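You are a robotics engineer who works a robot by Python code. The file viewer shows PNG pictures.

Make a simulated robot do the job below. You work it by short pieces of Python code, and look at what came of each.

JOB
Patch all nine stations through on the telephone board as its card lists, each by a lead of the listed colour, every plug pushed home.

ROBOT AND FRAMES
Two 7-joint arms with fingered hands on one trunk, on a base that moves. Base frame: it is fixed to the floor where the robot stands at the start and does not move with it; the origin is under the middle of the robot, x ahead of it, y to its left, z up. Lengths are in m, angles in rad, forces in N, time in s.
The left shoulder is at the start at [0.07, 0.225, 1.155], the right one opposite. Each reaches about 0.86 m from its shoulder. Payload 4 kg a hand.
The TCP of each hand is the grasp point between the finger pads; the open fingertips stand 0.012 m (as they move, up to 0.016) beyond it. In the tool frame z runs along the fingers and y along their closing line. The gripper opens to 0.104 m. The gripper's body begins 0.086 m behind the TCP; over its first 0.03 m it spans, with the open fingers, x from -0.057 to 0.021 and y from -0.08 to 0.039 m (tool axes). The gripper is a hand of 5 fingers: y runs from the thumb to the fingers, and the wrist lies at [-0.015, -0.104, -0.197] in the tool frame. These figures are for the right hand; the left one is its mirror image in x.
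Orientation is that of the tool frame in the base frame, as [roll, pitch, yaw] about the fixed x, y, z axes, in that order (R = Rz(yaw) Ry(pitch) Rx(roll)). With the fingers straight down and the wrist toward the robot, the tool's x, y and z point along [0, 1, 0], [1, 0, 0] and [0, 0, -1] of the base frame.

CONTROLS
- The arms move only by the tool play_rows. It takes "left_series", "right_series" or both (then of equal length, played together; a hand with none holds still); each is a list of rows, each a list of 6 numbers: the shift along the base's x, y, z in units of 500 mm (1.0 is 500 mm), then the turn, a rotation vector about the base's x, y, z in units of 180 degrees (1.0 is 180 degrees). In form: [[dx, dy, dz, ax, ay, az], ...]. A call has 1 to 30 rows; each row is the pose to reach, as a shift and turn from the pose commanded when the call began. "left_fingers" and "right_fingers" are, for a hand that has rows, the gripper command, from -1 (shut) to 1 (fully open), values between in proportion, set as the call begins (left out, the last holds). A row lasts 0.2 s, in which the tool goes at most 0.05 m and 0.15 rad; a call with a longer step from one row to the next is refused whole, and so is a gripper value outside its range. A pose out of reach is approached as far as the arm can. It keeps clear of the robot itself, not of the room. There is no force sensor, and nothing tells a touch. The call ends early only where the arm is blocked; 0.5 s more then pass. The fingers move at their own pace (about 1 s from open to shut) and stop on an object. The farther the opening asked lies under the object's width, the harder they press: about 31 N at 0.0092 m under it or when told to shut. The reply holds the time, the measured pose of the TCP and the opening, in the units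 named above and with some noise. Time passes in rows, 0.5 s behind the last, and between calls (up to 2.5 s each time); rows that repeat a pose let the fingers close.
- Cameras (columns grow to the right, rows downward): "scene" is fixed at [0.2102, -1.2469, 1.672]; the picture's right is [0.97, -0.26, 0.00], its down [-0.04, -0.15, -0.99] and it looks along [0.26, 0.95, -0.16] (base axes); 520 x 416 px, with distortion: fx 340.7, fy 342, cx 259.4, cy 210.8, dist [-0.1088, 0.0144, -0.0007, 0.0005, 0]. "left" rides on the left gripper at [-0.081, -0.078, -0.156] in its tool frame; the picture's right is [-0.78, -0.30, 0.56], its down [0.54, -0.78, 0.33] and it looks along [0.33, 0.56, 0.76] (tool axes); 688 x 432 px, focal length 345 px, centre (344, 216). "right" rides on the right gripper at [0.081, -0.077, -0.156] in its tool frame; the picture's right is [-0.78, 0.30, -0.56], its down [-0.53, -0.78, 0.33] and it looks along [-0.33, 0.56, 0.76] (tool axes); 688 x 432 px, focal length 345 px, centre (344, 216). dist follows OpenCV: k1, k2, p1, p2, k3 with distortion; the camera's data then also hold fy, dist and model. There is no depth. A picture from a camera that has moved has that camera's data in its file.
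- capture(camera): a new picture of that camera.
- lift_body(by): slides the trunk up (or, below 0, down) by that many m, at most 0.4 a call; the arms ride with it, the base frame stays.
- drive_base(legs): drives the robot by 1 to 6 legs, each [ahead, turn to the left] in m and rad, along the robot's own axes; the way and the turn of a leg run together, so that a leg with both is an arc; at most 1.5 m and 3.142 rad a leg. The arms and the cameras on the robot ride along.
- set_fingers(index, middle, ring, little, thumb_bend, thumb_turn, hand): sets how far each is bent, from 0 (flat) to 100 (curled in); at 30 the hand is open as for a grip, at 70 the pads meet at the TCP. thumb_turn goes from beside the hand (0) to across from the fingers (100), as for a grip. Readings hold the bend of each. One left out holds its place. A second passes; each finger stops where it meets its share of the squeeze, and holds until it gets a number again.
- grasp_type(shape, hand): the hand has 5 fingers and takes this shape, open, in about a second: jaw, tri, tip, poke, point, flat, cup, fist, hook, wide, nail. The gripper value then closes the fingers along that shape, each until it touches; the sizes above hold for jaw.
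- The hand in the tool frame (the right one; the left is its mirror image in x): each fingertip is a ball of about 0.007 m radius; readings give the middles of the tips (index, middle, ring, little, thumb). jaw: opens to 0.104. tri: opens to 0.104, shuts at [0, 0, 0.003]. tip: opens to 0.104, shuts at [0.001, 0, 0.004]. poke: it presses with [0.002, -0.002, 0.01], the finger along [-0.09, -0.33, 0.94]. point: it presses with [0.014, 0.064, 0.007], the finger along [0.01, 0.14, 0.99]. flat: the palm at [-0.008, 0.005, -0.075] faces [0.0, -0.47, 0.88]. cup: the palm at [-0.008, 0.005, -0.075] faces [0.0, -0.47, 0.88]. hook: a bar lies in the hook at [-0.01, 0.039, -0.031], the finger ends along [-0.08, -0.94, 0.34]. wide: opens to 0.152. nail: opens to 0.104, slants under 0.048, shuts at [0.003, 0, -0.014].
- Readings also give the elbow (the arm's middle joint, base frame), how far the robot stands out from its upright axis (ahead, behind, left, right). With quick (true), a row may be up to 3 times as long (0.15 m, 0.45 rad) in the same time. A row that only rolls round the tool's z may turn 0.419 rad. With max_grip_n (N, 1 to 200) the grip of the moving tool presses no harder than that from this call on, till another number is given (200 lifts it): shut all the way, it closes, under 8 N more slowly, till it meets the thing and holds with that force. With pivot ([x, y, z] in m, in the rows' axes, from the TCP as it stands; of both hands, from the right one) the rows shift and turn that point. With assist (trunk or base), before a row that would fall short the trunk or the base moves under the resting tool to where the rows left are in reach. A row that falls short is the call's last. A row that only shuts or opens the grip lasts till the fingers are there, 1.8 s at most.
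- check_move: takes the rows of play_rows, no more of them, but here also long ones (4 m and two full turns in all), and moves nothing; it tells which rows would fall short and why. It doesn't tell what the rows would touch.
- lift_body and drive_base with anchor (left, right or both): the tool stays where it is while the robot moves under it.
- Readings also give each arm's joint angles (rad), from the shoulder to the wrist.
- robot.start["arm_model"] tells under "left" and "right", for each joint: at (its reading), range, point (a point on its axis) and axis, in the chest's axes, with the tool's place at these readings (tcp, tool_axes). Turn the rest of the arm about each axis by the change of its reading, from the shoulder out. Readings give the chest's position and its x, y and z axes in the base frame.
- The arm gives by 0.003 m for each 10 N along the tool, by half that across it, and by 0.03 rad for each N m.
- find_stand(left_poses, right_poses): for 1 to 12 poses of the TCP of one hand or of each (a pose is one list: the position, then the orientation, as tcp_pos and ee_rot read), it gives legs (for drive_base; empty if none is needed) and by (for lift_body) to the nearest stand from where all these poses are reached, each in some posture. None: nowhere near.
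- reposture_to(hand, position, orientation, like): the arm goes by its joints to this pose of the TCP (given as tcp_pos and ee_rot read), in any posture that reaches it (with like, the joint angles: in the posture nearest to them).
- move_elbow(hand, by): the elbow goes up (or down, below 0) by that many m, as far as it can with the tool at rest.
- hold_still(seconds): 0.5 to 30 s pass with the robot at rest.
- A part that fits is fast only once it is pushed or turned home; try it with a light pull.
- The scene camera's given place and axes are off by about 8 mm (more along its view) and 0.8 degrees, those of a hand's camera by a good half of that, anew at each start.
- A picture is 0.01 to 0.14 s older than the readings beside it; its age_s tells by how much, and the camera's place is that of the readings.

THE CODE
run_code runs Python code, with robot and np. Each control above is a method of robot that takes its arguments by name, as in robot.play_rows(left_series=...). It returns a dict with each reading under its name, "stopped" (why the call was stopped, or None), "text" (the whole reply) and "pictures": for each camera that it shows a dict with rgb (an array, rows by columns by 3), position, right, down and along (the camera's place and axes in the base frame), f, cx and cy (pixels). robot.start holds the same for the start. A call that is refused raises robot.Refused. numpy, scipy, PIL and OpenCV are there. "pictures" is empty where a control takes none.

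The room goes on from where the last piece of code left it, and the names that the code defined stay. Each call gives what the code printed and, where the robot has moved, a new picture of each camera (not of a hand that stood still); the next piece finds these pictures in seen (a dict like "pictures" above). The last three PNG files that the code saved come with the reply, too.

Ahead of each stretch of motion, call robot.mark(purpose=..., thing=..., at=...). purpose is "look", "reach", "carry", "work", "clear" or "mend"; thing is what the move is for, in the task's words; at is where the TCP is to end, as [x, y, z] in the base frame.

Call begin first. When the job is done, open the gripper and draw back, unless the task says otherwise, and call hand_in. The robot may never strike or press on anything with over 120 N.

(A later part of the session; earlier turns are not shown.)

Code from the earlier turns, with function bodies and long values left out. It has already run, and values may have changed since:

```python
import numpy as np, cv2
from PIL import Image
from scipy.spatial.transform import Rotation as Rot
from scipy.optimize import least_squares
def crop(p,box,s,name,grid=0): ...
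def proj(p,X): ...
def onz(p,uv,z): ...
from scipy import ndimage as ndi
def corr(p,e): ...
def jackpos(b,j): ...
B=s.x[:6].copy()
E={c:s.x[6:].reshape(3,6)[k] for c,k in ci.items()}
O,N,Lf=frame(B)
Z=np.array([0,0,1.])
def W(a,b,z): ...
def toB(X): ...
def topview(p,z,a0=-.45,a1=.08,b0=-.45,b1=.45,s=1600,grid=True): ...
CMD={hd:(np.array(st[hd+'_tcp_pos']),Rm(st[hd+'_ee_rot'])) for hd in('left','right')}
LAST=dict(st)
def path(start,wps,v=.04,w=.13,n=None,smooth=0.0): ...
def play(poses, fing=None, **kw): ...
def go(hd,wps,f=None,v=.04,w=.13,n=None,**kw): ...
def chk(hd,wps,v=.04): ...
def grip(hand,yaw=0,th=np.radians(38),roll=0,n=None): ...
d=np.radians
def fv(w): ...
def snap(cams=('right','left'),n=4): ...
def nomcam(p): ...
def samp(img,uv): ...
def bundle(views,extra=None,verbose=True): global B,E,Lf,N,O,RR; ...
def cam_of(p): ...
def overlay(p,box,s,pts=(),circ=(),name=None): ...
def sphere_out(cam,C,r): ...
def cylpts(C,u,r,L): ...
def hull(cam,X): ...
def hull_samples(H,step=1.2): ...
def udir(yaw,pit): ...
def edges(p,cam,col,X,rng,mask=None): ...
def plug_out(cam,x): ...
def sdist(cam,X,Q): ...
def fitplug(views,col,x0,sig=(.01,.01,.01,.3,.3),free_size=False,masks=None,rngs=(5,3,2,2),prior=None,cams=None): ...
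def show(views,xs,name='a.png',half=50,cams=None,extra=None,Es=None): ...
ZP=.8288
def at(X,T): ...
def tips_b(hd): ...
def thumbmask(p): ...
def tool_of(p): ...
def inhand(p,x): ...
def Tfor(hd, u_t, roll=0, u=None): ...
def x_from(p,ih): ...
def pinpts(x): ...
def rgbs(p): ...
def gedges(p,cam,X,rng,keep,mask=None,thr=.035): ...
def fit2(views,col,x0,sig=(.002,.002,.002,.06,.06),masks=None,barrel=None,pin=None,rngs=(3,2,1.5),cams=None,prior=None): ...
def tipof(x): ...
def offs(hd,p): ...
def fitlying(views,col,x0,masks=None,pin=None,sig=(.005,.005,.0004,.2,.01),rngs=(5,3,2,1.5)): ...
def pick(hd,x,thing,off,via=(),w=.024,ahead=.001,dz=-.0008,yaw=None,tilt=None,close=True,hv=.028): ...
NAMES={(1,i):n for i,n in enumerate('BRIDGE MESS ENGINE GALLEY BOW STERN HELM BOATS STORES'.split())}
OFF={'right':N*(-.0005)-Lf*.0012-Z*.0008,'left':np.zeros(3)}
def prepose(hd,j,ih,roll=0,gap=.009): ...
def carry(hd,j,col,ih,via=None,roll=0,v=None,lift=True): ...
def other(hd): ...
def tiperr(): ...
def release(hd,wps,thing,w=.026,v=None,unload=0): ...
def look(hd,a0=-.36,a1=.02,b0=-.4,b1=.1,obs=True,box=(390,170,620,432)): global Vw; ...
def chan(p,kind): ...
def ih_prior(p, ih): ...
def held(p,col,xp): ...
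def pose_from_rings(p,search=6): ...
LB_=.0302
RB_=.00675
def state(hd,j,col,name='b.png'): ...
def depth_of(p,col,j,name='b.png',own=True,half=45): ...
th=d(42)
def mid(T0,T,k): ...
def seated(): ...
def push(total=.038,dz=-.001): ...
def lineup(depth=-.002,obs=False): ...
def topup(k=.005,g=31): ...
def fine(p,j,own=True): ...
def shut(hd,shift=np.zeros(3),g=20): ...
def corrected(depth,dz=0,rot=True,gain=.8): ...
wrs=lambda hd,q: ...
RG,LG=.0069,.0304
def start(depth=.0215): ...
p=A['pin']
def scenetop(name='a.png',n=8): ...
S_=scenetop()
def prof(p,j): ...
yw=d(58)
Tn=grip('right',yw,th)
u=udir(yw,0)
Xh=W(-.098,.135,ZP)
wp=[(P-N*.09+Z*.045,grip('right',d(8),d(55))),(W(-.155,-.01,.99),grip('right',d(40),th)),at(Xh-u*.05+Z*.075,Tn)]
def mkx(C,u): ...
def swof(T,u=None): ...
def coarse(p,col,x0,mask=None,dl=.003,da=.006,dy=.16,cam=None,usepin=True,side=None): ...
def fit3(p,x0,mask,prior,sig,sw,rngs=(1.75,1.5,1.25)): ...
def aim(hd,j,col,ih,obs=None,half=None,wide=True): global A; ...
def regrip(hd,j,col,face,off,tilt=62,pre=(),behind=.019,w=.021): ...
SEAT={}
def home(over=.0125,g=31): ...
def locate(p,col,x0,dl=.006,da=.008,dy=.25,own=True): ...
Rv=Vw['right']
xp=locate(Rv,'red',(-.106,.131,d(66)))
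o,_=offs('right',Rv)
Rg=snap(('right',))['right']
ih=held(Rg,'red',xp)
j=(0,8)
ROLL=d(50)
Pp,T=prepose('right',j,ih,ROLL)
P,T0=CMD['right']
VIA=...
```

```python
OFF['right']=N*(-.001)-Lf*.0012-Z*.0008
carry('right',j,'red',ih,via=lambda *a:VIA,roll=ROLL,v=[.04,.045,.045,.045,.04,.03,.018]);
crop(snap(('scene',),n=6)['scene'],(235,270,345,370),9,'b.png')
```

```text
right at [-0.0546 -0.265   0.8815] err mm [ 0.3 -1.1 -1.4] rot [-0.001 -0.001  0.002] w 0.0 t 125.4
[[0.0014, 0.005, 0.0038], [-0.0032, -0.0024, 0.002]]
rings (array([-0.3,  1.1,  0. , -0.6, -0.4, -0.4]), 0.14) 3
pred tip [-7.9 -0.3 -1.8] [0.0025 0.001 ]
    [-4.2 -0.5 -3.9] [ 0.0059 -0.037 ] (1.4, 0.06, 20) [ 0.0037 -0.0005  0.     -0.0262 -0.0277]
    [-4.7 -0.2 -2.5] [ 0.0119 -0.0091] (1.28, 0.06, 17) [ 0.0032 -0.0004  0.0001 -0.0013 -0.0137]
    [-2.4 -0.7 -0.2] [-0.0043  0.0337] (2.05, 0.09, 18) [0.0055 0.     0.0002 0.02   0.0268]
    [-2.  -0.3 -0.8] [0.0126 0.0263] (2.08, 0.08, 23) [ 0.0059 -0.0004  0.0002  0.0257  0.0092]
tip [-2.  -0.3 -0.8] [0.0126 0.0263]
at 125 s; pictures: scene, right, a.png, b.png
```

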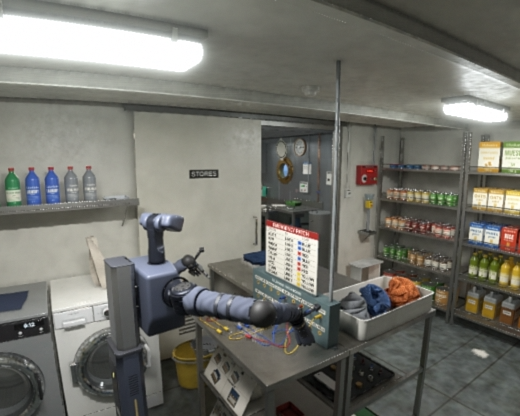

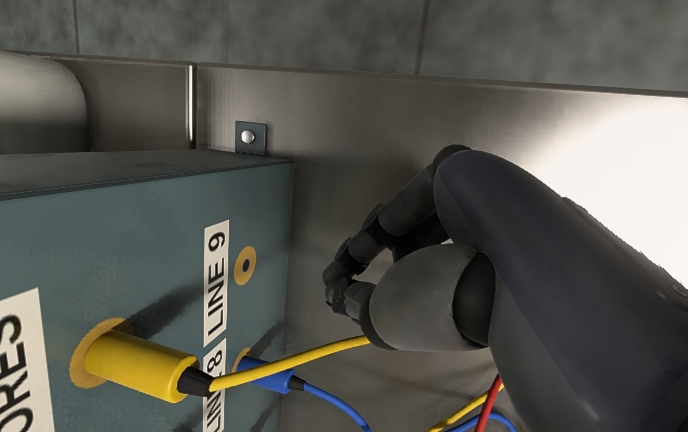

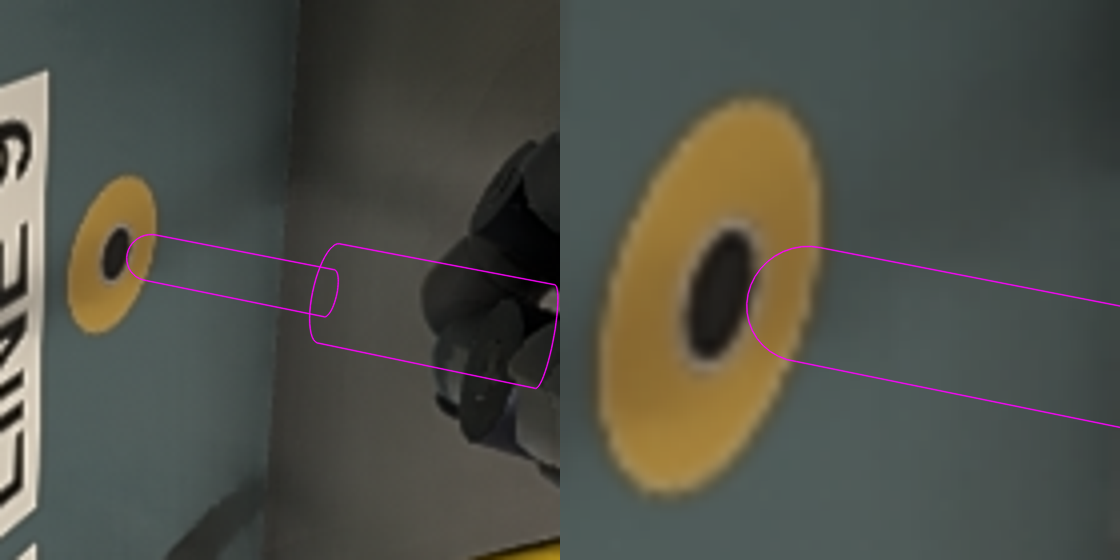

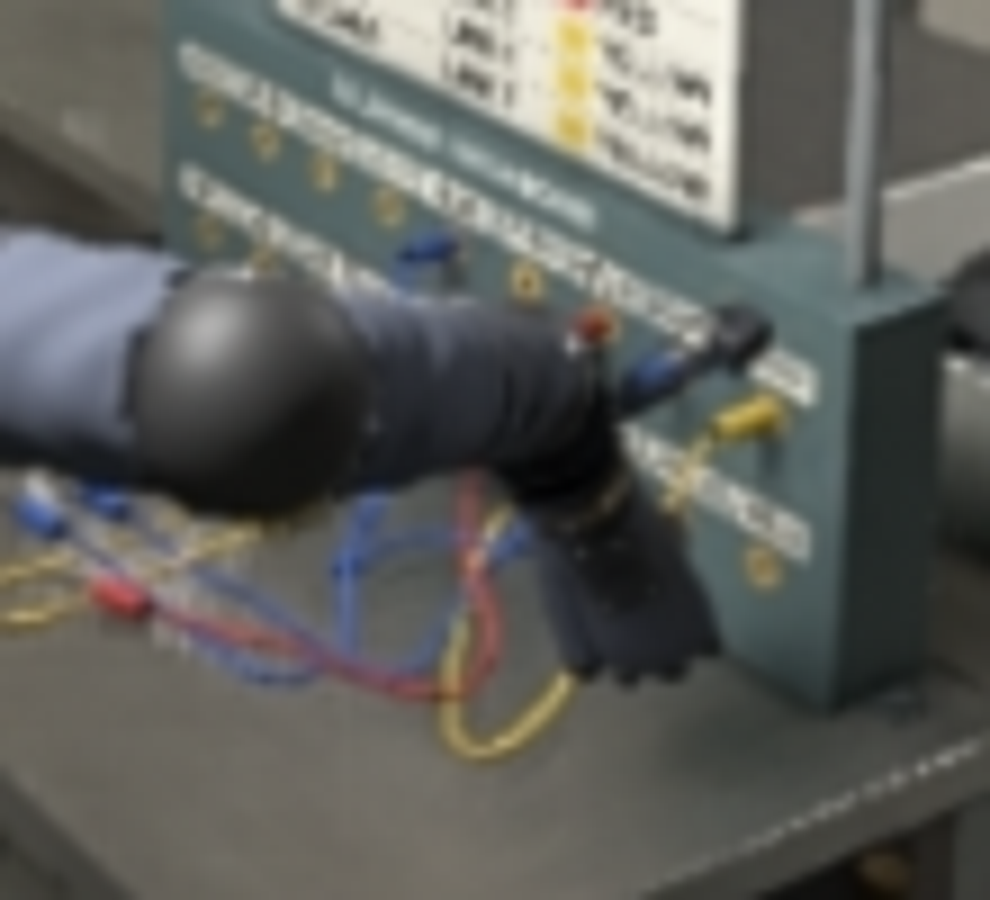

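```python
S_=scenetop(n=12); crop(S_,(215,305,305,365),13,'b.png')
```

```text
at 125 s; pictures: a.png, b.png
```

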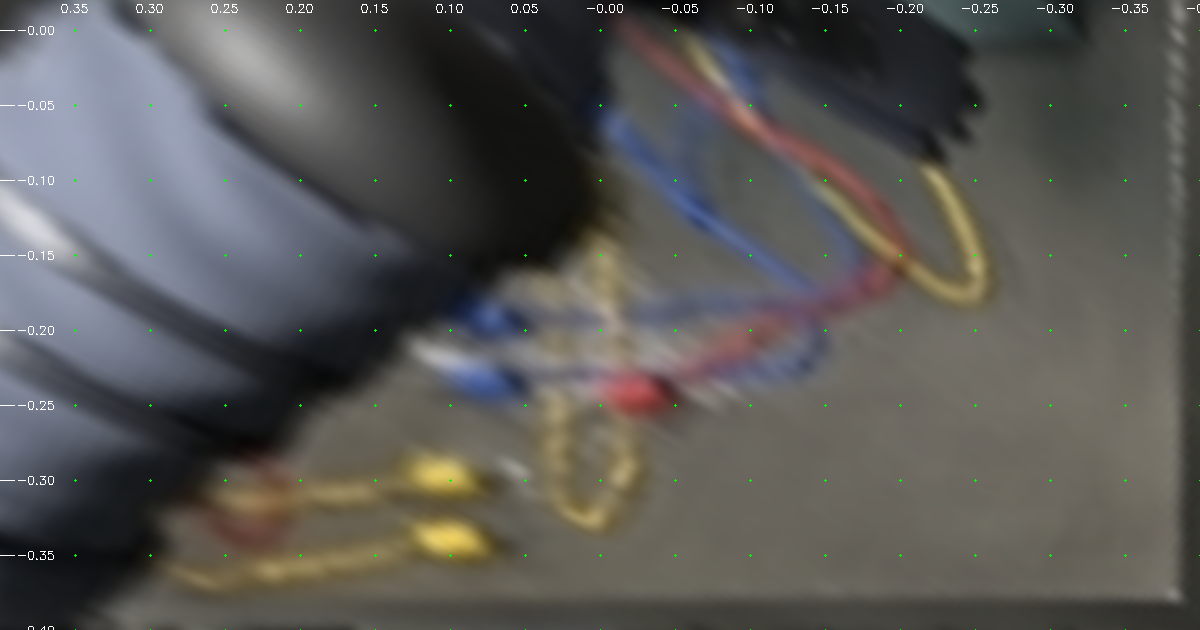

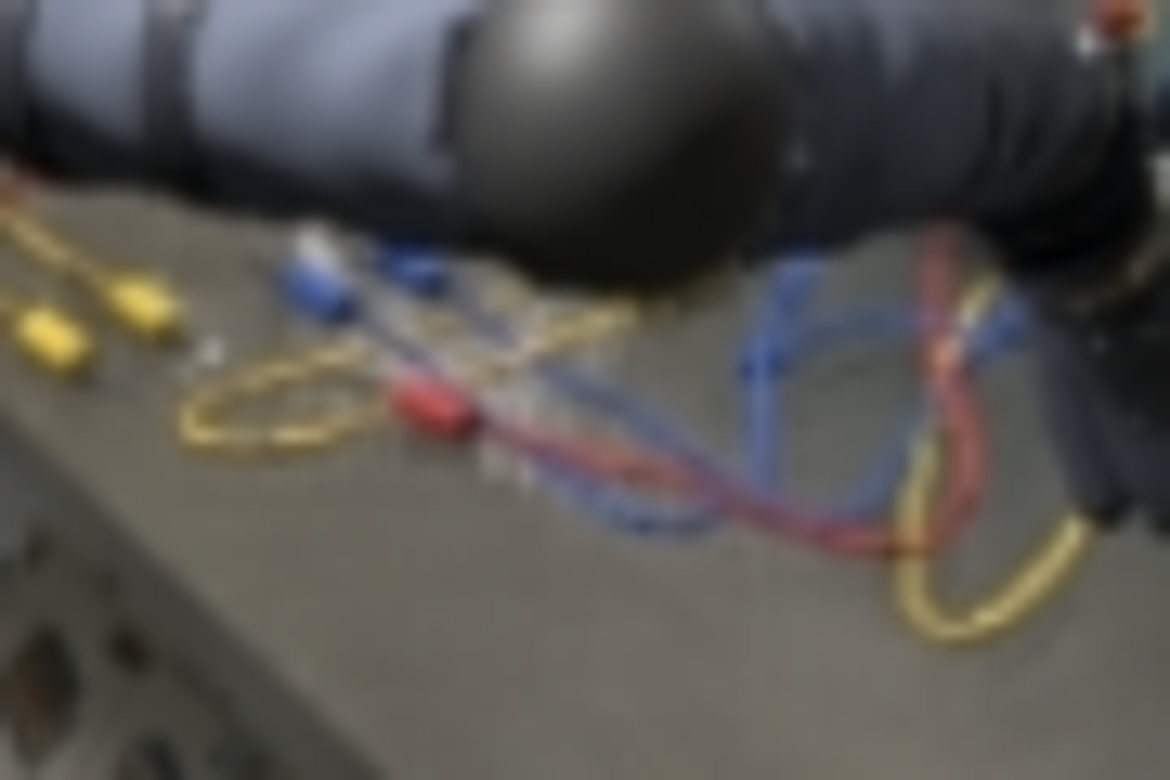

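```python
P,T=CMD['right']; yw=d(103); Tn=grip('right',yw,th); u=udir(yw,0); Xh=W(-.243,-.025,ZP)
wp=[(P-N*.035-Lf*.03+Z*.003,T),(W(-.17,-.30,.91),T),(W(-.235,-.22,.95),mid(T,Tn,.45)),at(Xh-u*.045+Z*.075,Tn)]
print(chk('right',wp+[at(Xh,Tn)],v=.05))
robot.mark(purpose='mend',thing='the red plug that slipped out of the pinch',at=wp[-1][0].tolist())
go('right',wp,f=fv(.026),v=[.03,.04,.045,.04],w=.14)
look('right',b0=-.25,b1=.25,obs=False); print(LAST['right_joint angles'])
```

```text
every row is in reach
right fingertips at the last pose, as now bent (base frame): [[0.548, 0.248, 0.83], [0.568, 0.202, 0.87], [0.574, 0.186, 0.863], [0.581, 0.175, 0.859], [0.545, 0.24, 0.828]]
right at [-0.2312 -0.0718  0.9067] err mm [ 0.7 -0.8  0.3] rot [0.003 0.001 0.003] w 0.0259 t 129.5
[1.7, 1.344, -2.105, 2.201, -1.869, 0.288, -2.075]
at 129 s; pictures: scene, right, b.png
```

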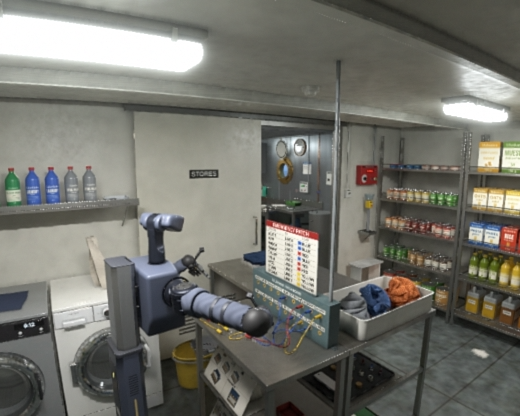

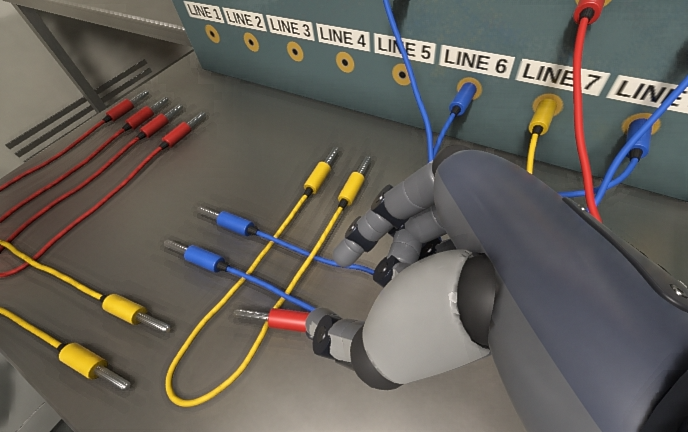

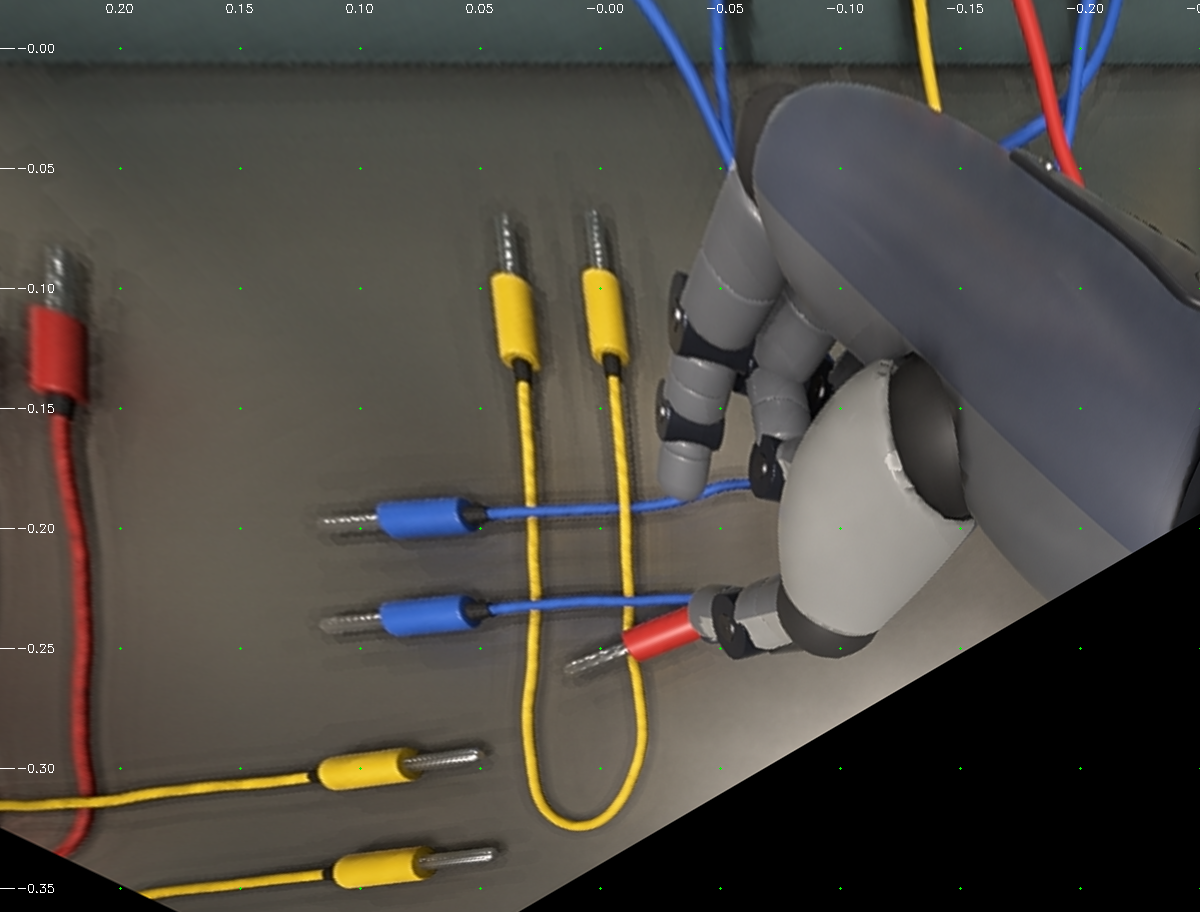

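```python
Rv=Vw['right']; m=thumbmask(Rv)
for z0,p0 in((ZP,0),(ZP+.002,.12)):
    x1=coarse(Rv,'red',[-.2445,-.025,z0,d(112),p0],m,dl=.004,da=.005,dy=.15)
    x,sc_,dv=fit3(Rv,x1,m,x1,np.array([.003,.003,.002,.15,.1]),(np.cross(Z,udir(x1[3],0)),Z),rngs=(2,2,1.5)); print(x,sc_,np.degrees(x[3]))
show([Rv],[x],'a.png',half=[55]); xr=x
crop(Rv,(215,265,355,365),8,'b.png')
```

```text
[-0.2433 -0.0274  0.8289  2.0476 -0.0649] (0.48, 0.95, 52) 117.31797138796253
[-0.2442 -0.0283  0.8309  2.0814  0.1275] (0.42, 0.72, 71) 119.2567963323639
at 129 s; pictures: a.png, b.png
```

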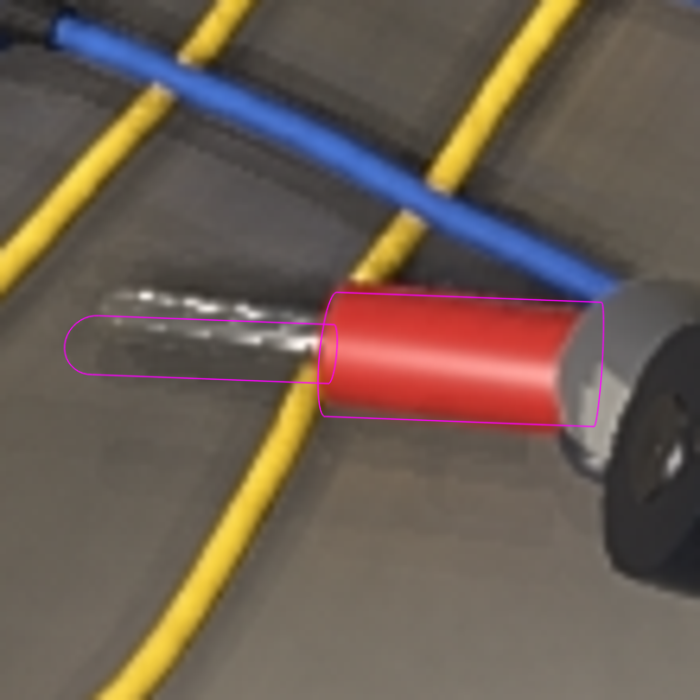

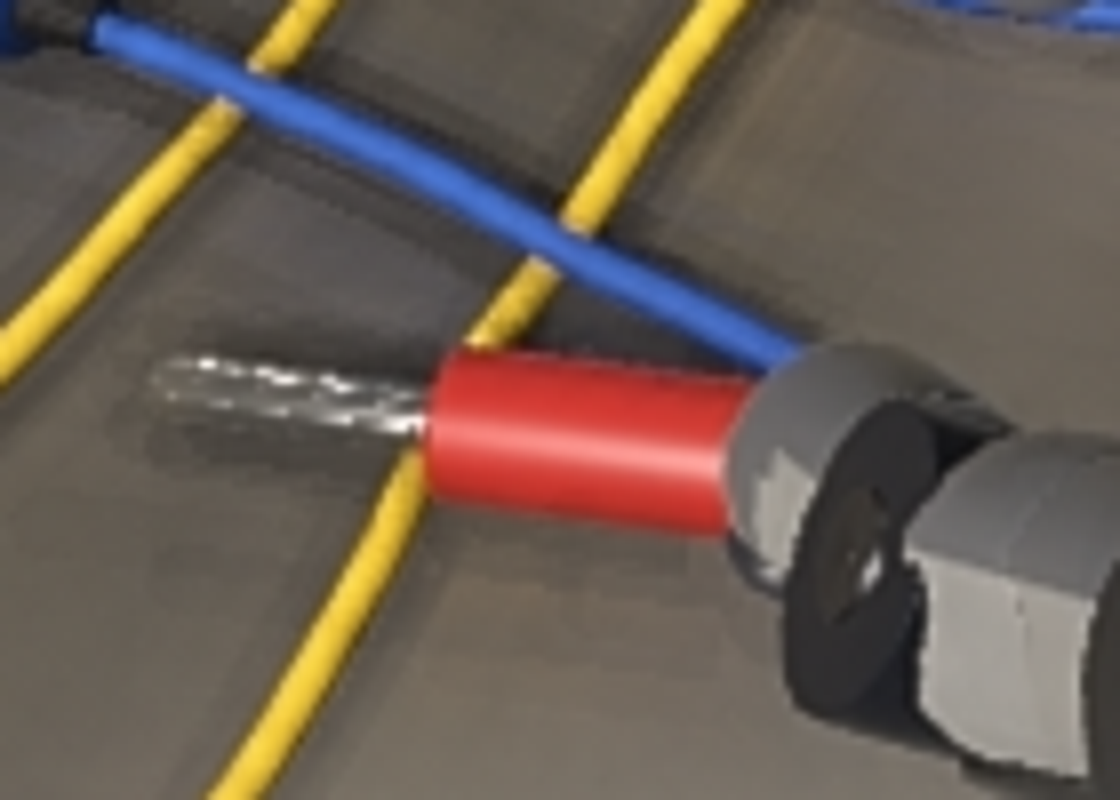

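```python
cv=lambda q:np.array([215+q[0]/8-.5,265+q[1]/8-.5]); cam=cam_of(Rv)
Qb=np.array([cv(q) for q in[(460,349),(600,364),(745,380),(440,498),(580,517),(725,535),(426,420),(436,375),(426,470)]]); Qp=np.array([cv(q) for q in[(148,378),(200,355),(200,403),(400,383),(400,437),(160,362),(160,394)]])
f=lambda x:np.r_[sdist(cam,cylpts(W(*x[:3]),udir(x[3],x[4]),RG,LG),Qb)/.4,sdist(cam,pinpts(x),Qp)/.5,(x[2]-.831)/.002,min(0,tipof(x)[2]-.825)/.0005]
s=least_squares(f,[-.2445,-.026,.831,d(110),-.1],x_scale=[1e-3]*3+[.03]*2); xr=s.x; print(xr,np.degrees(xr[3]),tipof(xr),s.fun.round(1))
show([Rv],[xr],'a.png',half=[55])
for q in[(560,245),(700,315),(790,355)]: print(toB(onz(cam,cv(q),.827)))
print(toB(onz(cam,cv((480,335)),.824)),toB(onz(cam,cv((405,470)),.824)))
```

```text
[-0.2434 -0.0275  0.8287  1.9256 -0.0093] 110.33038659455967 [-0.2591  0.0148  0.8283] [-1.2 -1.4 -0.1  0.6 -0.1 -1.3  0.1  0.9 -0.5  1.4 -2.5 -3.5 -2.4 -2.4 -0.1 -1.  -1.1  0. ]
[-0.2298 -0.0108  0.827 ]
[-0.2291 -0.027   0.827 ]
[-0.2283 -0.0367  0.827 ]
[-0.2402 -0.008   0.824 ] [-0.2541 -0.0099  0.824 ]
at 129 s; pictures: a.png
```

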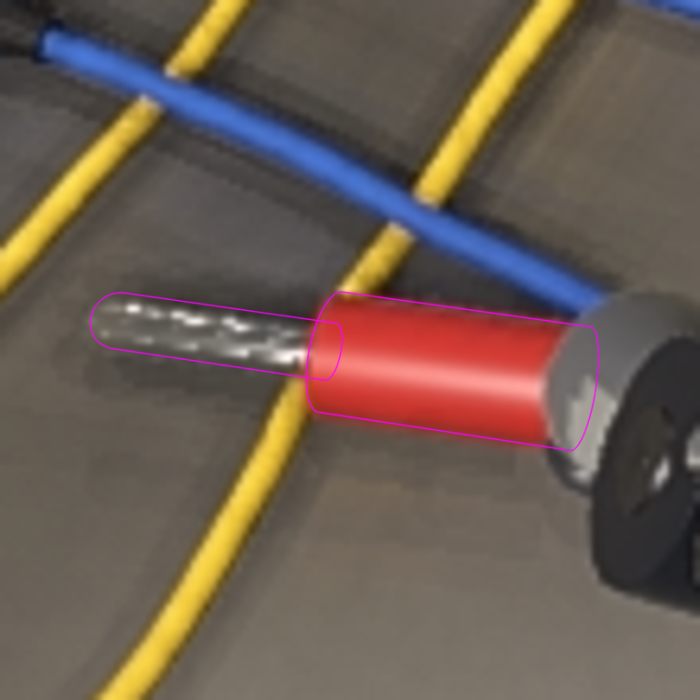

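```python
o,_=offs('right',Rv); print(toB(O+o)); off=.6*o+.4*(-Lf*.0012+Z*.0005)
u=udir(xr[3],0); v=np.cross(Z,u); T=grip('right',xr[3],th); C=W(xr[0],xr[1],0)-off-u*.001
wp=[at(C+v*.0025+Z*.858,T),at(C+v*.0025+Z*.8345,T),at(C+v*.0075+Z*.8335,T),at(C+v*.0135+Z*.8315,T),at(C+v*.0155+Z*.828,T)]
robot.mark(purpose='mend',thing='the red plug that slipped out of the pinch',at=wp[-1][0].tolist())
go('right',wp,f=fv(.024),v=[.035,.012,.005,.005,.004]); print(tips_b('right'))
p=snap(('right',))['right']; pose_from_rings(p); P,T=tool_of(p); print([toB(P+T@t) for t in p['tips'][[0,4]]])
xq=xr.copy(); xq[:3]=toB(W(*xr[:3])+v*.011); xp=locate(p,'red',(xq[0],xq[1],xq[3]),dy=.4)
```

```text
[-0.     -0.0001 -0.0006]
right at [-0.2548 -0.0376  0.8334] err mm [ 1.5 -2.3  2.6] rot [ 0.007 -0.002  0.004] w 0.024 t 131.6
[[-0.2365 -0.0277  0.8296]
 [-0.2738 -0.0433  0.8313]]
[array([-0.2369, -0.0286,  0.8297]), array([-0.2743, -0.0441,  0.8313])]
lying [-0.2504 -0.0342  0.829   2.0379 -0.0079] [(109, 74)]
at 132 s; pictures: scene, right, a.png
```

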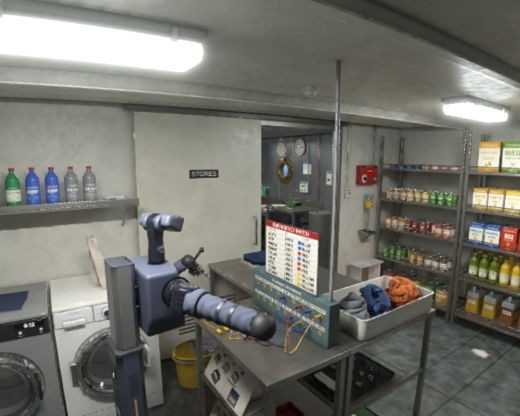

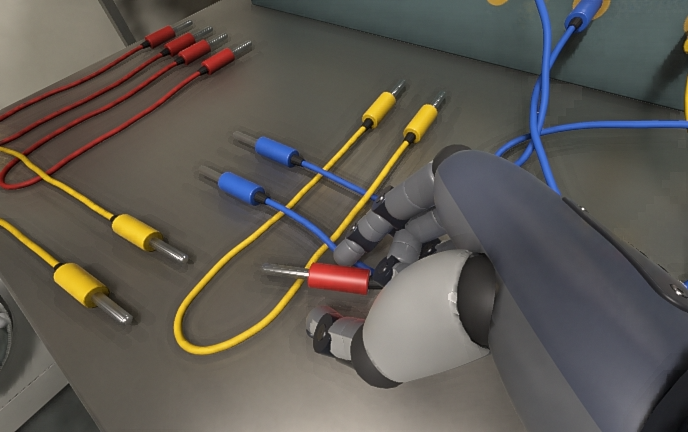

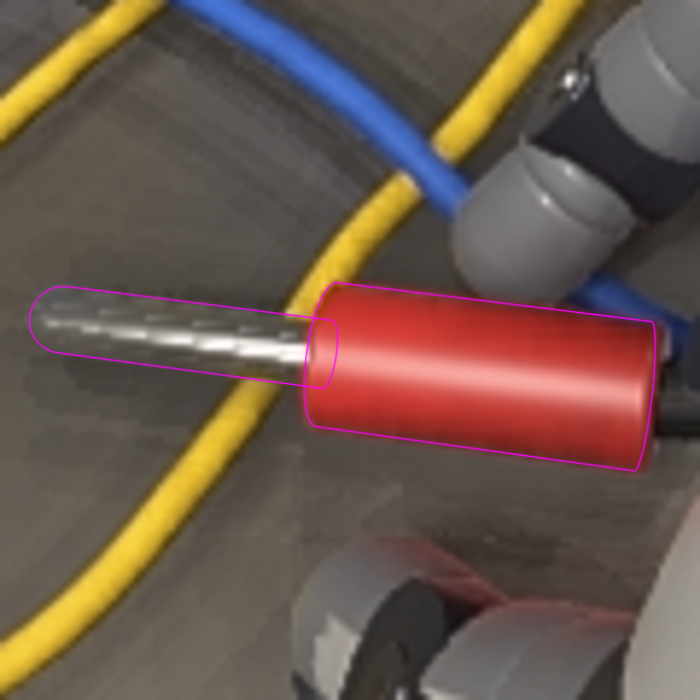

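```python
P,T=CMD['right']; piv=P+T@p['tips'][0]; D=Rot.from_rotvec(u*(-.06)).as_matrix()
T1=D@T; P1=piv+D@(P-piv); print(((P1+T1@p['tips'][4])-(P+T@p['tips'][4]))*1e3)
r=play({'right':[(P1,T1)]*2},{'right':-1},max_grip_n=9); print(np.array(r['right_fingertips'])[[0,4]].tolist())
Rg=snap(('right',))['right']; pose_from_rings(Rg); ih=held(Rg,'red',xp)
```

```text
[-0.033  -0.0264 -2.426 ]
right at [-0.2572 -0.0367  0.8312] err mm [-0.8 -1.3  1.7] rot [ 0.009 -0.002  0.001] w 0.0084 t 132.5
[[0.0011, 0.0135, 0.0044], [0.0025, -0.013, 0.0033]]
held [-0.2575 -0.0338  0.8287  2.0751 -0.0245] [(59, 78)] ih (array([-0.0002, -0.0002,  0.004 ]), array([ 0.7213, -0.1489,  0.6764])) tips-plug (along,left,up) mm 1.3 -0.5 1.5
at 133 s; pictures: scene, right, c.png
```

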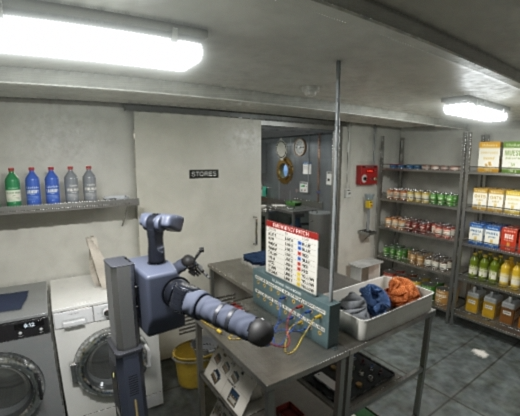

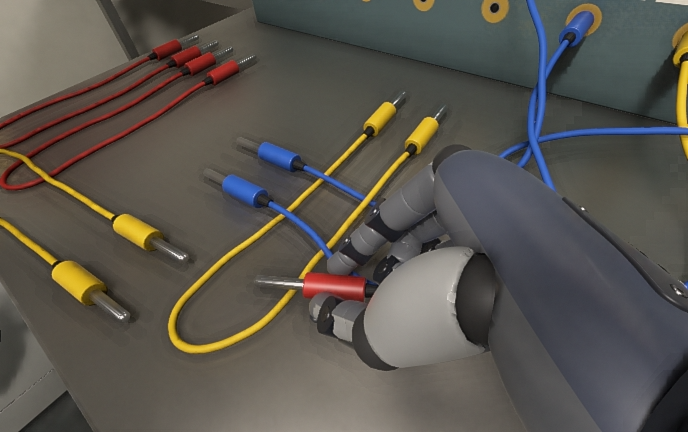

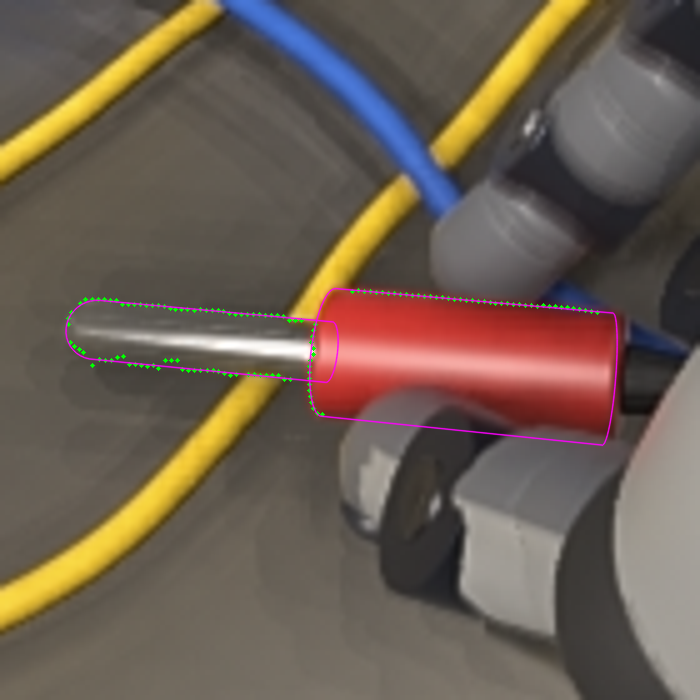

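```python
def incheck(hd,col,ih):
    p=snap((hd,))[hd]; p['dv']=np.zeros(6); x0=x_from(p,ih_prior(p,ih)); m=thumbmask(p); u0=udir(x0[3],x0[4]); sw=swof(tool_of(p)[1],u0)
    x1=coarse(p,col,x0,m,dl=.0024,da=.003,dy=.15,side=sw[0]); x,sc_,dv=fit3(p,x1,m,x0,np.array([.003,.0007,.002,.15,.03]),sw); ih2=inhand(p,x)
    T=tool_of(p)[1]; dl=T@(p['tips'][[0,4]].mean(0)-ih2[0]); print('in hand',ih2,sc_,'tips-plug',(np.array([dl@u0,dl@sw[0],dl@sw[1]])*1e3).round(1),p['tips'][[0,4]].tolist()); show([p],[x],'c.png',half=[70]); return ih2
robot.mark(purpose='carry',thing='the red plug for LINE 9',at=(jackpos(B,j)-N*.055).tolist())
P,T=CMD['right']; go('right',[(P+Z*.012,T),(P+Z*.05-u*.008,T)],v=[.012,.03])
ih2=incheck('right','red',ih)
```

```text
right at [-0.2526 -0.0448  0.88  ] err mm [ 1.1 -1.9  0.5] rot [0.004 0.002 0.005] w 0.0057 t 134.7
in hand (array([-0.0016, -0.0003,  0.0053]), array([ 0.7415, -0.0752,  0.6667])) (0.91, 2.08, 65) tips-plug [ 0.5 -0.2  2.3] [[0.001, 0.0106, 0.0044], [-0.0004, -0.0116, 0.0034]]
at 135 s; pictures: scene, right, c.png
```

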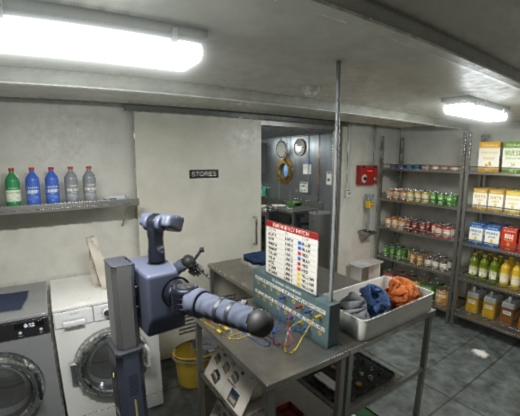

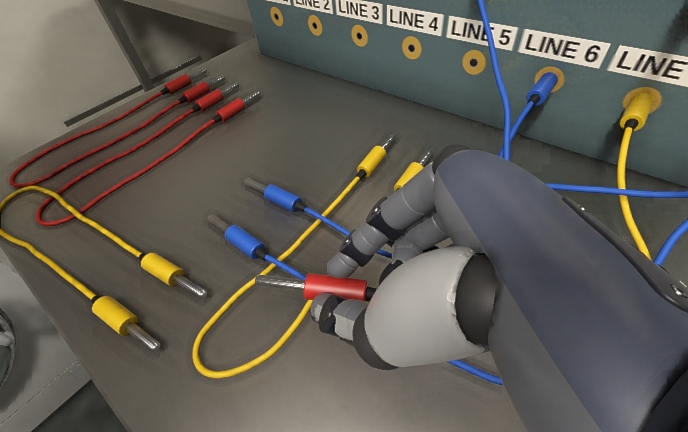

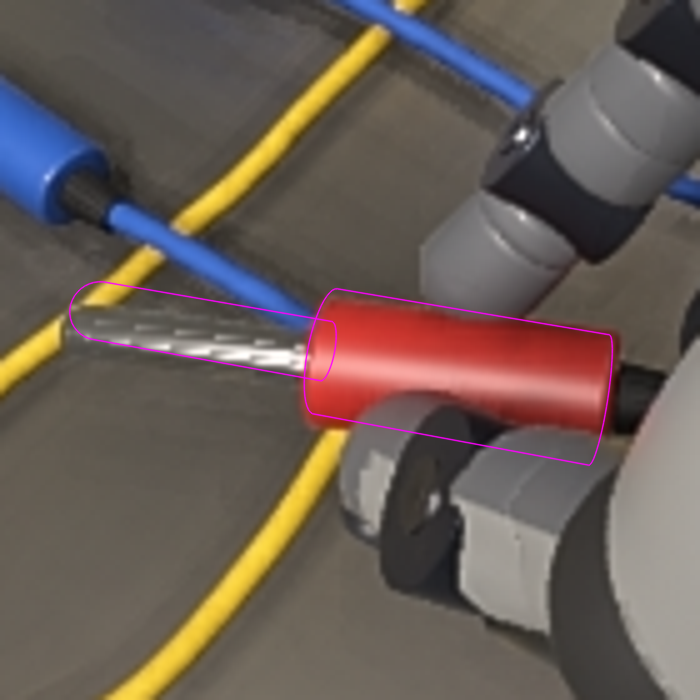

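```python
p=snap(('right',))['right']; p['dv']=np.zeros(6)
Image.fromarray(np.vstack([overlay(q,(245,250,385,320),8,circ=[np.array([[x_,250],[x_,320]]) for x_ in(260,305,365)]+[np.array([[245,y_],[385,y_]]) for y_ in(275,298)]) for q in(Rg,p)])).save('a.png')
```

```text
at 135 s; pictures: a.png
```

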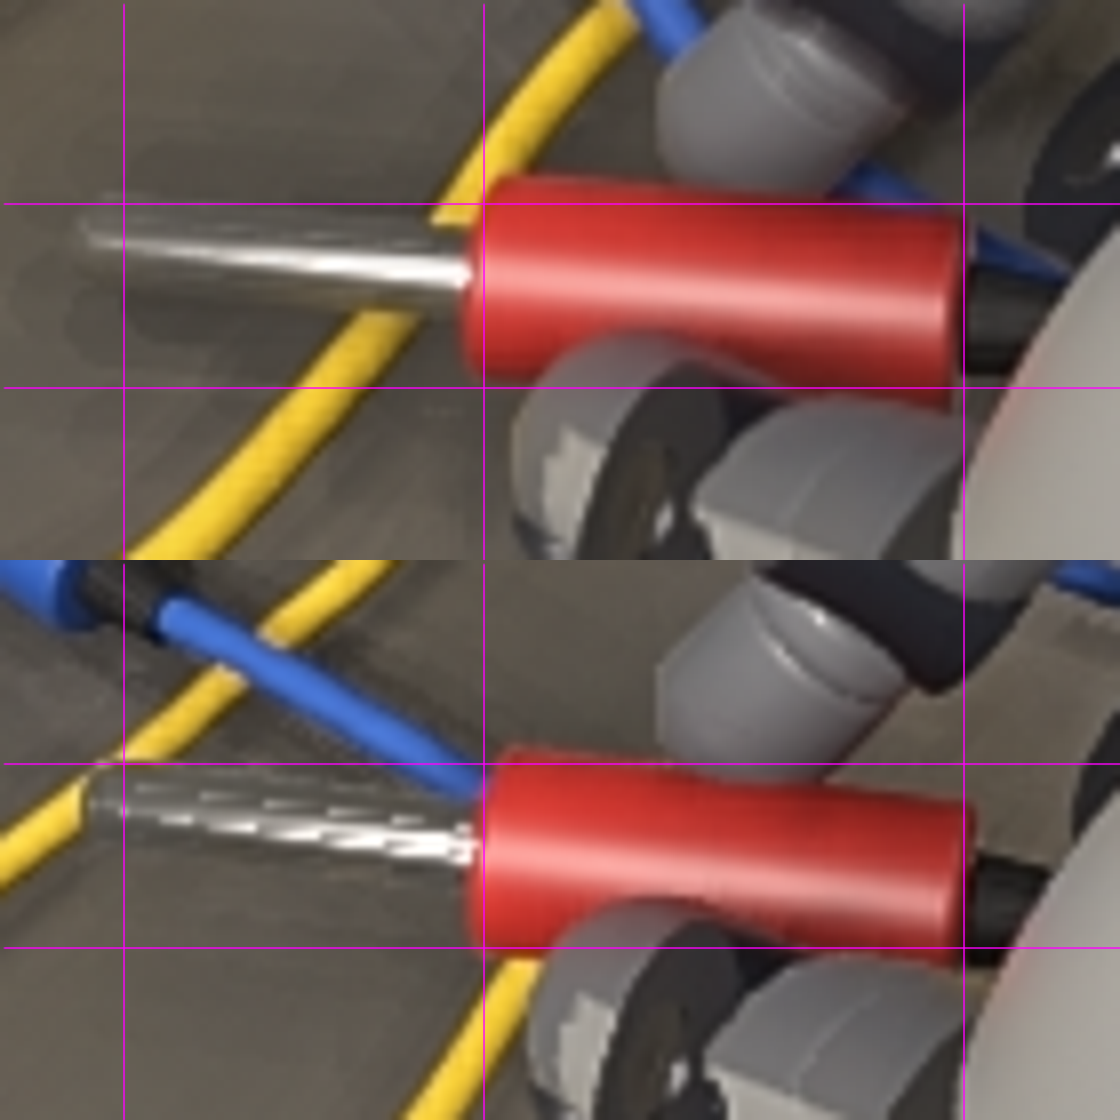

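```python
def rgbs(p):
    if '_rgb2' not in p:
        im=p['rgb'].astype(float); p['_rgb2']=[ndi.spline_filter(np.sqrt(im[...,k]+10),3) for k in range(3)]
    return p['_rgb2']
ihn=(ih[0]+np.array([0,-.001,0]),ih[1]+np.array([0,.02,0])); ihn=(ihn[0],ihn[1]/np.linalg.norm(ihn[1]))
Pp,T=prepose('right',j,ihn,ROLL); P,T0=CMD['right']
VIA=[(W(-.25,-.15,.935),mid(T0,T,.4)),(W(-.215,-.27,.935),mid(T0,T,.9)),(W(-.16,-.305,.90),T),(Pp-N*.035-Lf*.035+Z*.003,T)]
print(chk('right',VIA+[(Pp,T)],v=.05))
carry('right',j,'red',ihn,via=lambda *a:VIA,roll=ROLL,v=[.045,.045,.04,.035,.02],lift=False);
```

```text
every row is in reach
right fingertips at the last pose, as now bent (base frame): [[0.801, 0.07, 0.873], [0.763, 0.041, 0.912], [0.745, 0.043, 0.912], [0.732, 0.043, 0.912], [0.798, 0.085, 0.891]]
right at [-0.0551 -0.2656  0.8824] err mm [ 0.8 -0.3 -0.9] rot [-0.006 -0.002 -0.002] w 0.0036 t 139.8
[[0.0002, 0.0115, 0.0044], [0.0011, -0.0121, 0.0033]]
rings (array([-0.2,  0.9,  0.3, -0.8, -0.1, -0.3]), 0.12) 3
pred tip [-7.6  0.9 -1.1] [-0.0025 -0.0002]
    [-8.1  2.5 -1.2] [ 0.0008 -0.0108] (1.09, 0.83, 126) [-0.0005  0.0013 -0.0007 -0.0048 -0.0099]
    [-8.1  2.5 -1.2] [ 0.0009 -0.0106] (1.09, 0.83, 126) [-0.0005  0.0013 -0.0007 -0.0047 -0.0099]
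    [-8.1  2.5 -1.2] [ 0.0008 -0.0106] (1.09, 0.83, 127) [-0.0005  0.0013 -0.0007 -0.0047 -0.0099]
    [-8.1  2.5 -1.2] [ 0.0006 -0.0106] (1.09, 0.83, 127) [-0.0005  0.0013 -0.0007 -0.0048 -0.0097]
tip [-8.1  2.5 -1.2] [ 0.0006 -0.0106]
at 140 s; pictures: scene, right, a.png
```

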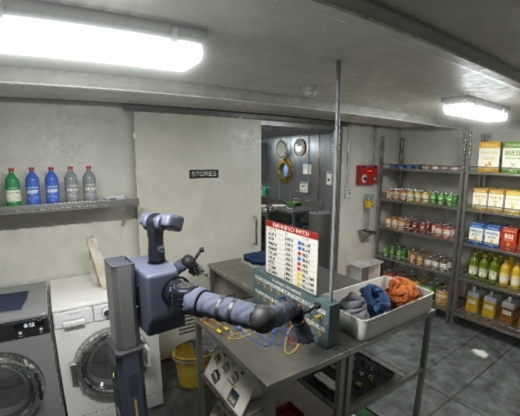

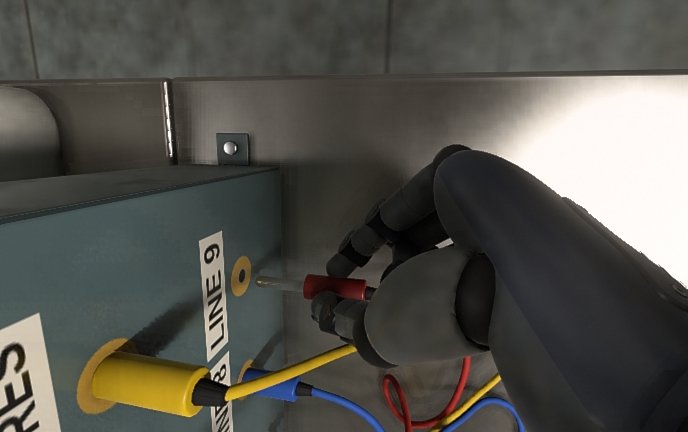

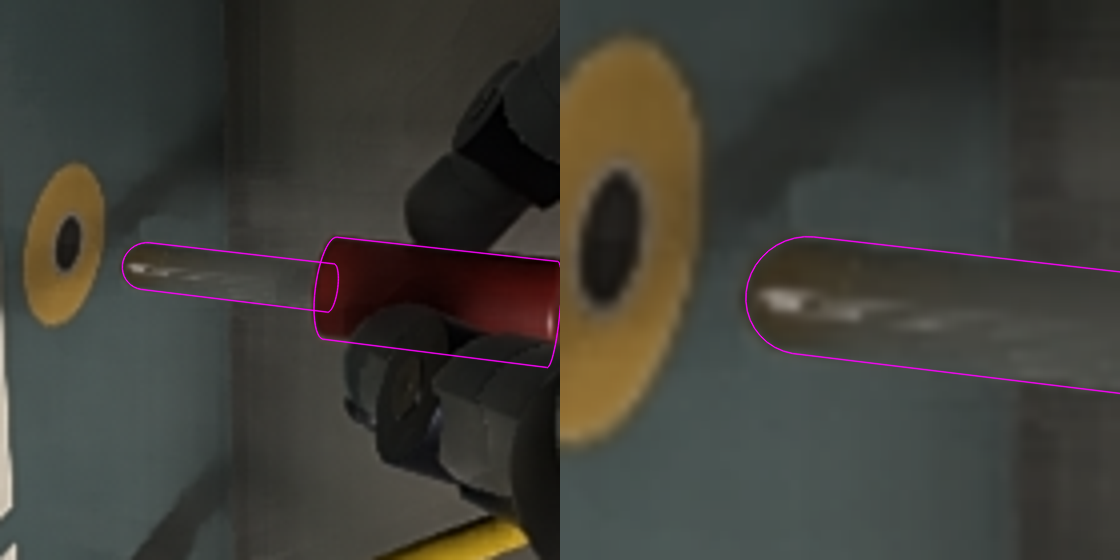

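```python
def start(depth=.0205,g=13):
    hd=A['hd']; e=tiperr()/1e3; big=np.linalg.norm(e[1:])>.0015
    P1,T=corrected(min(e[0]+.001,-.001) if big else min(e[0]+.003,0.001)); P2,_=corrected(depth)
    robot.mark(purpose='work',thing='push the %s plug into %s'%(A['col'],NAMES[A['j']]),at=(P2+N*.008).tolist())
    r=play({hd:[(P1,T)]+path((P1,T),[(P1+N*.007,T),(P2,T)],v=[.004,.0065])},max_grip_n=g); print(np.array(r[hd+'_fingertips'])[[0,4]].tolist())
    return seated()
lineup()
if np.linalg.norm(tiperr()[1:])<2.5: start()
```

```text
right at [-0.0492 -0.2692  0.8821] err mm [ 0.7 -1.8 -1.8] rot [-0.003 -0.002 -0.001] w 0.0031 t 140.8
rings (array([ 0.1,  2.1,  0.2, -0.9, -0. , -0.3]), 0.11) 3
pred tip [-2.1 -0.3 -0.4] [0.0018 0.0016]
    [-1.9 -0.2 -0.3] [-0.0002  0.0097] (1.8, 1.02, 132) [ 0.0001 -0.0001 -0.0003  0.0041  0.0072]
    [-2.  -0.2 -0.4] [0.0006 0.0082] (1.79, 1.02, 131) [ 0.0001 -0.     -0.0003  0.0036  0.0056]
    [-1.9 -0.2 -0.4] [0.0006 0.0082] (1.79, 1.02, 131) [ 0.0001 -0.     -0.0003  0.0036  0.0056]
tip [-1.9 -0.2 -0.3] [-0.0002  0.0097]
right at [-0.0303 -0.2698  0.8846] err mm [-2.9 -2.6  0. ] rot [ 0.003  0.001 -0.001] w 0.0031 t 142.2
[[0.0009, 0.01, 0.0048], [-0.0008, -0.0111, 0.0033]]
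rings 1 0.09 tips [[-27.1, -9.8, -6.1], [-26.6, 3.8, 10.2]] cmd-true [ 2.3  1.6 -0.4] face [-13.     4.23]
at 142 s; pictures: scene, right, a.png, b.png
```

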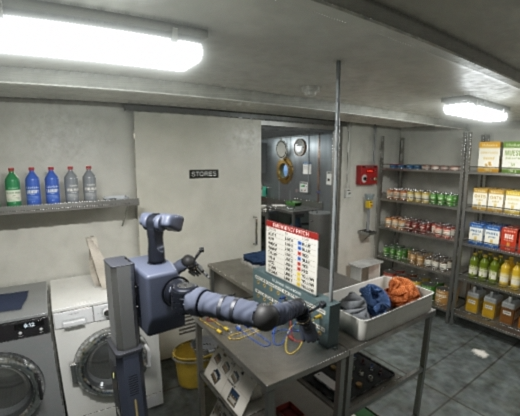

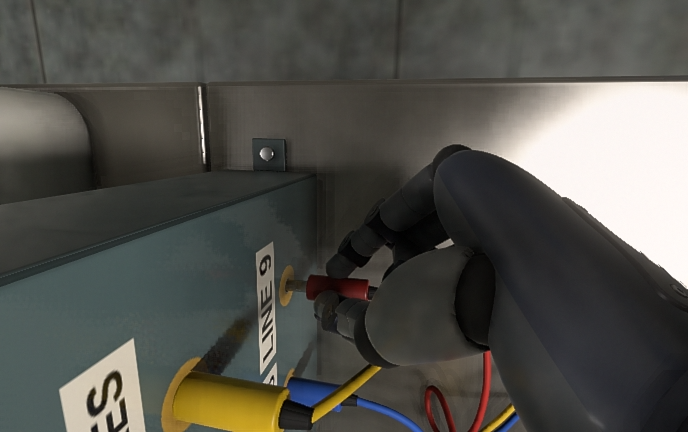

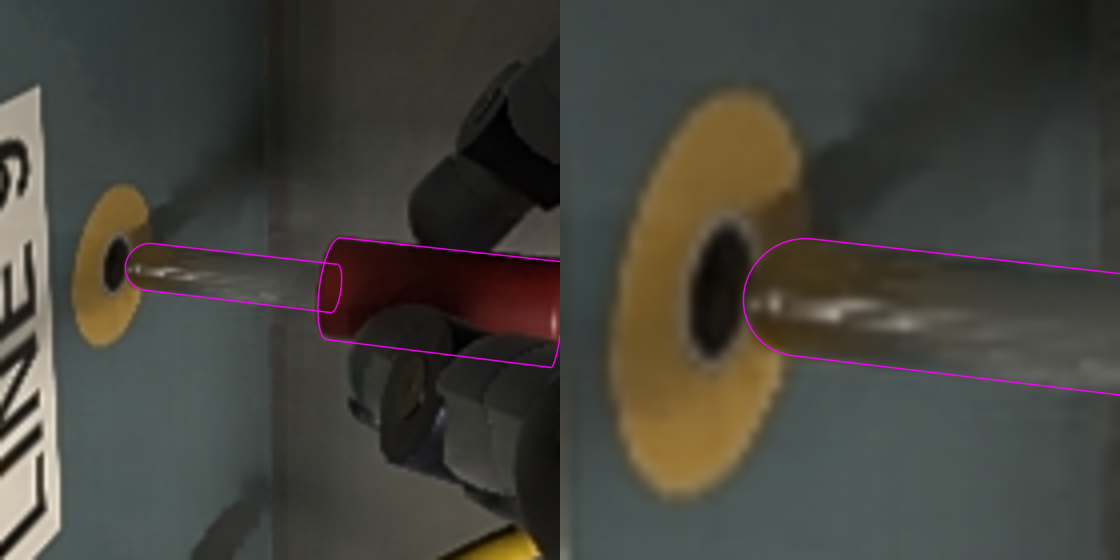

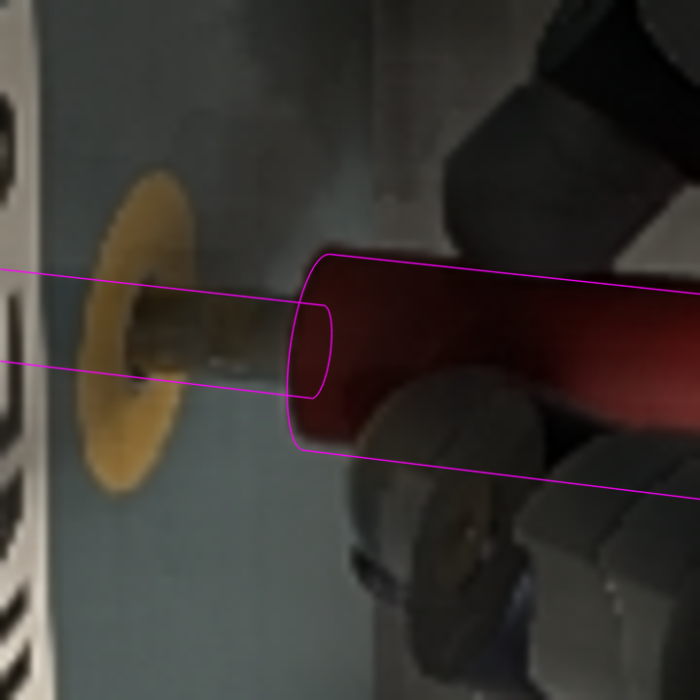

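```python
P,T=CMD['right']; ROLL=d(45)
regrip('right',j,'red',-.013,-Lf*.0012-Z*.001,pre=[(P-N*.002,T)],tilt=54)
if -16<A['face']<-8 and abs(A['tp'][2]+.001)<.003: home()
```

```text
right at [-0.0342 -0.2647  0.8824] err mm [ 0.7 -1.4  0. ] rot [-0.001 -0.001  0.   ] w 0.0176 t 143.1
regrip rings 3 tips [[-31.2, -17.3, -0.6], [-32.0, 17.8, -0.6]] face (-13.4, 2.07)
right at [-0.0201 -0.2655  0.8823] err mm [-10.8  -3.7   1.6] rot [-0.005  0.006  0.002] w 0.004 t 145.7
rings 3 0.15 tips [[-15.0, -7.8, -8.1], [-18.3, 7.4, 6.3]] cmd-true [10.3  2.6 -2.2] face [-0.6   4.61]
fine (array([ -0.49, -31.94,   6.75,  -0.3 ,  -0.  ]), 83)
at 146 s; pictures: scene, right, c.png, b.png
```

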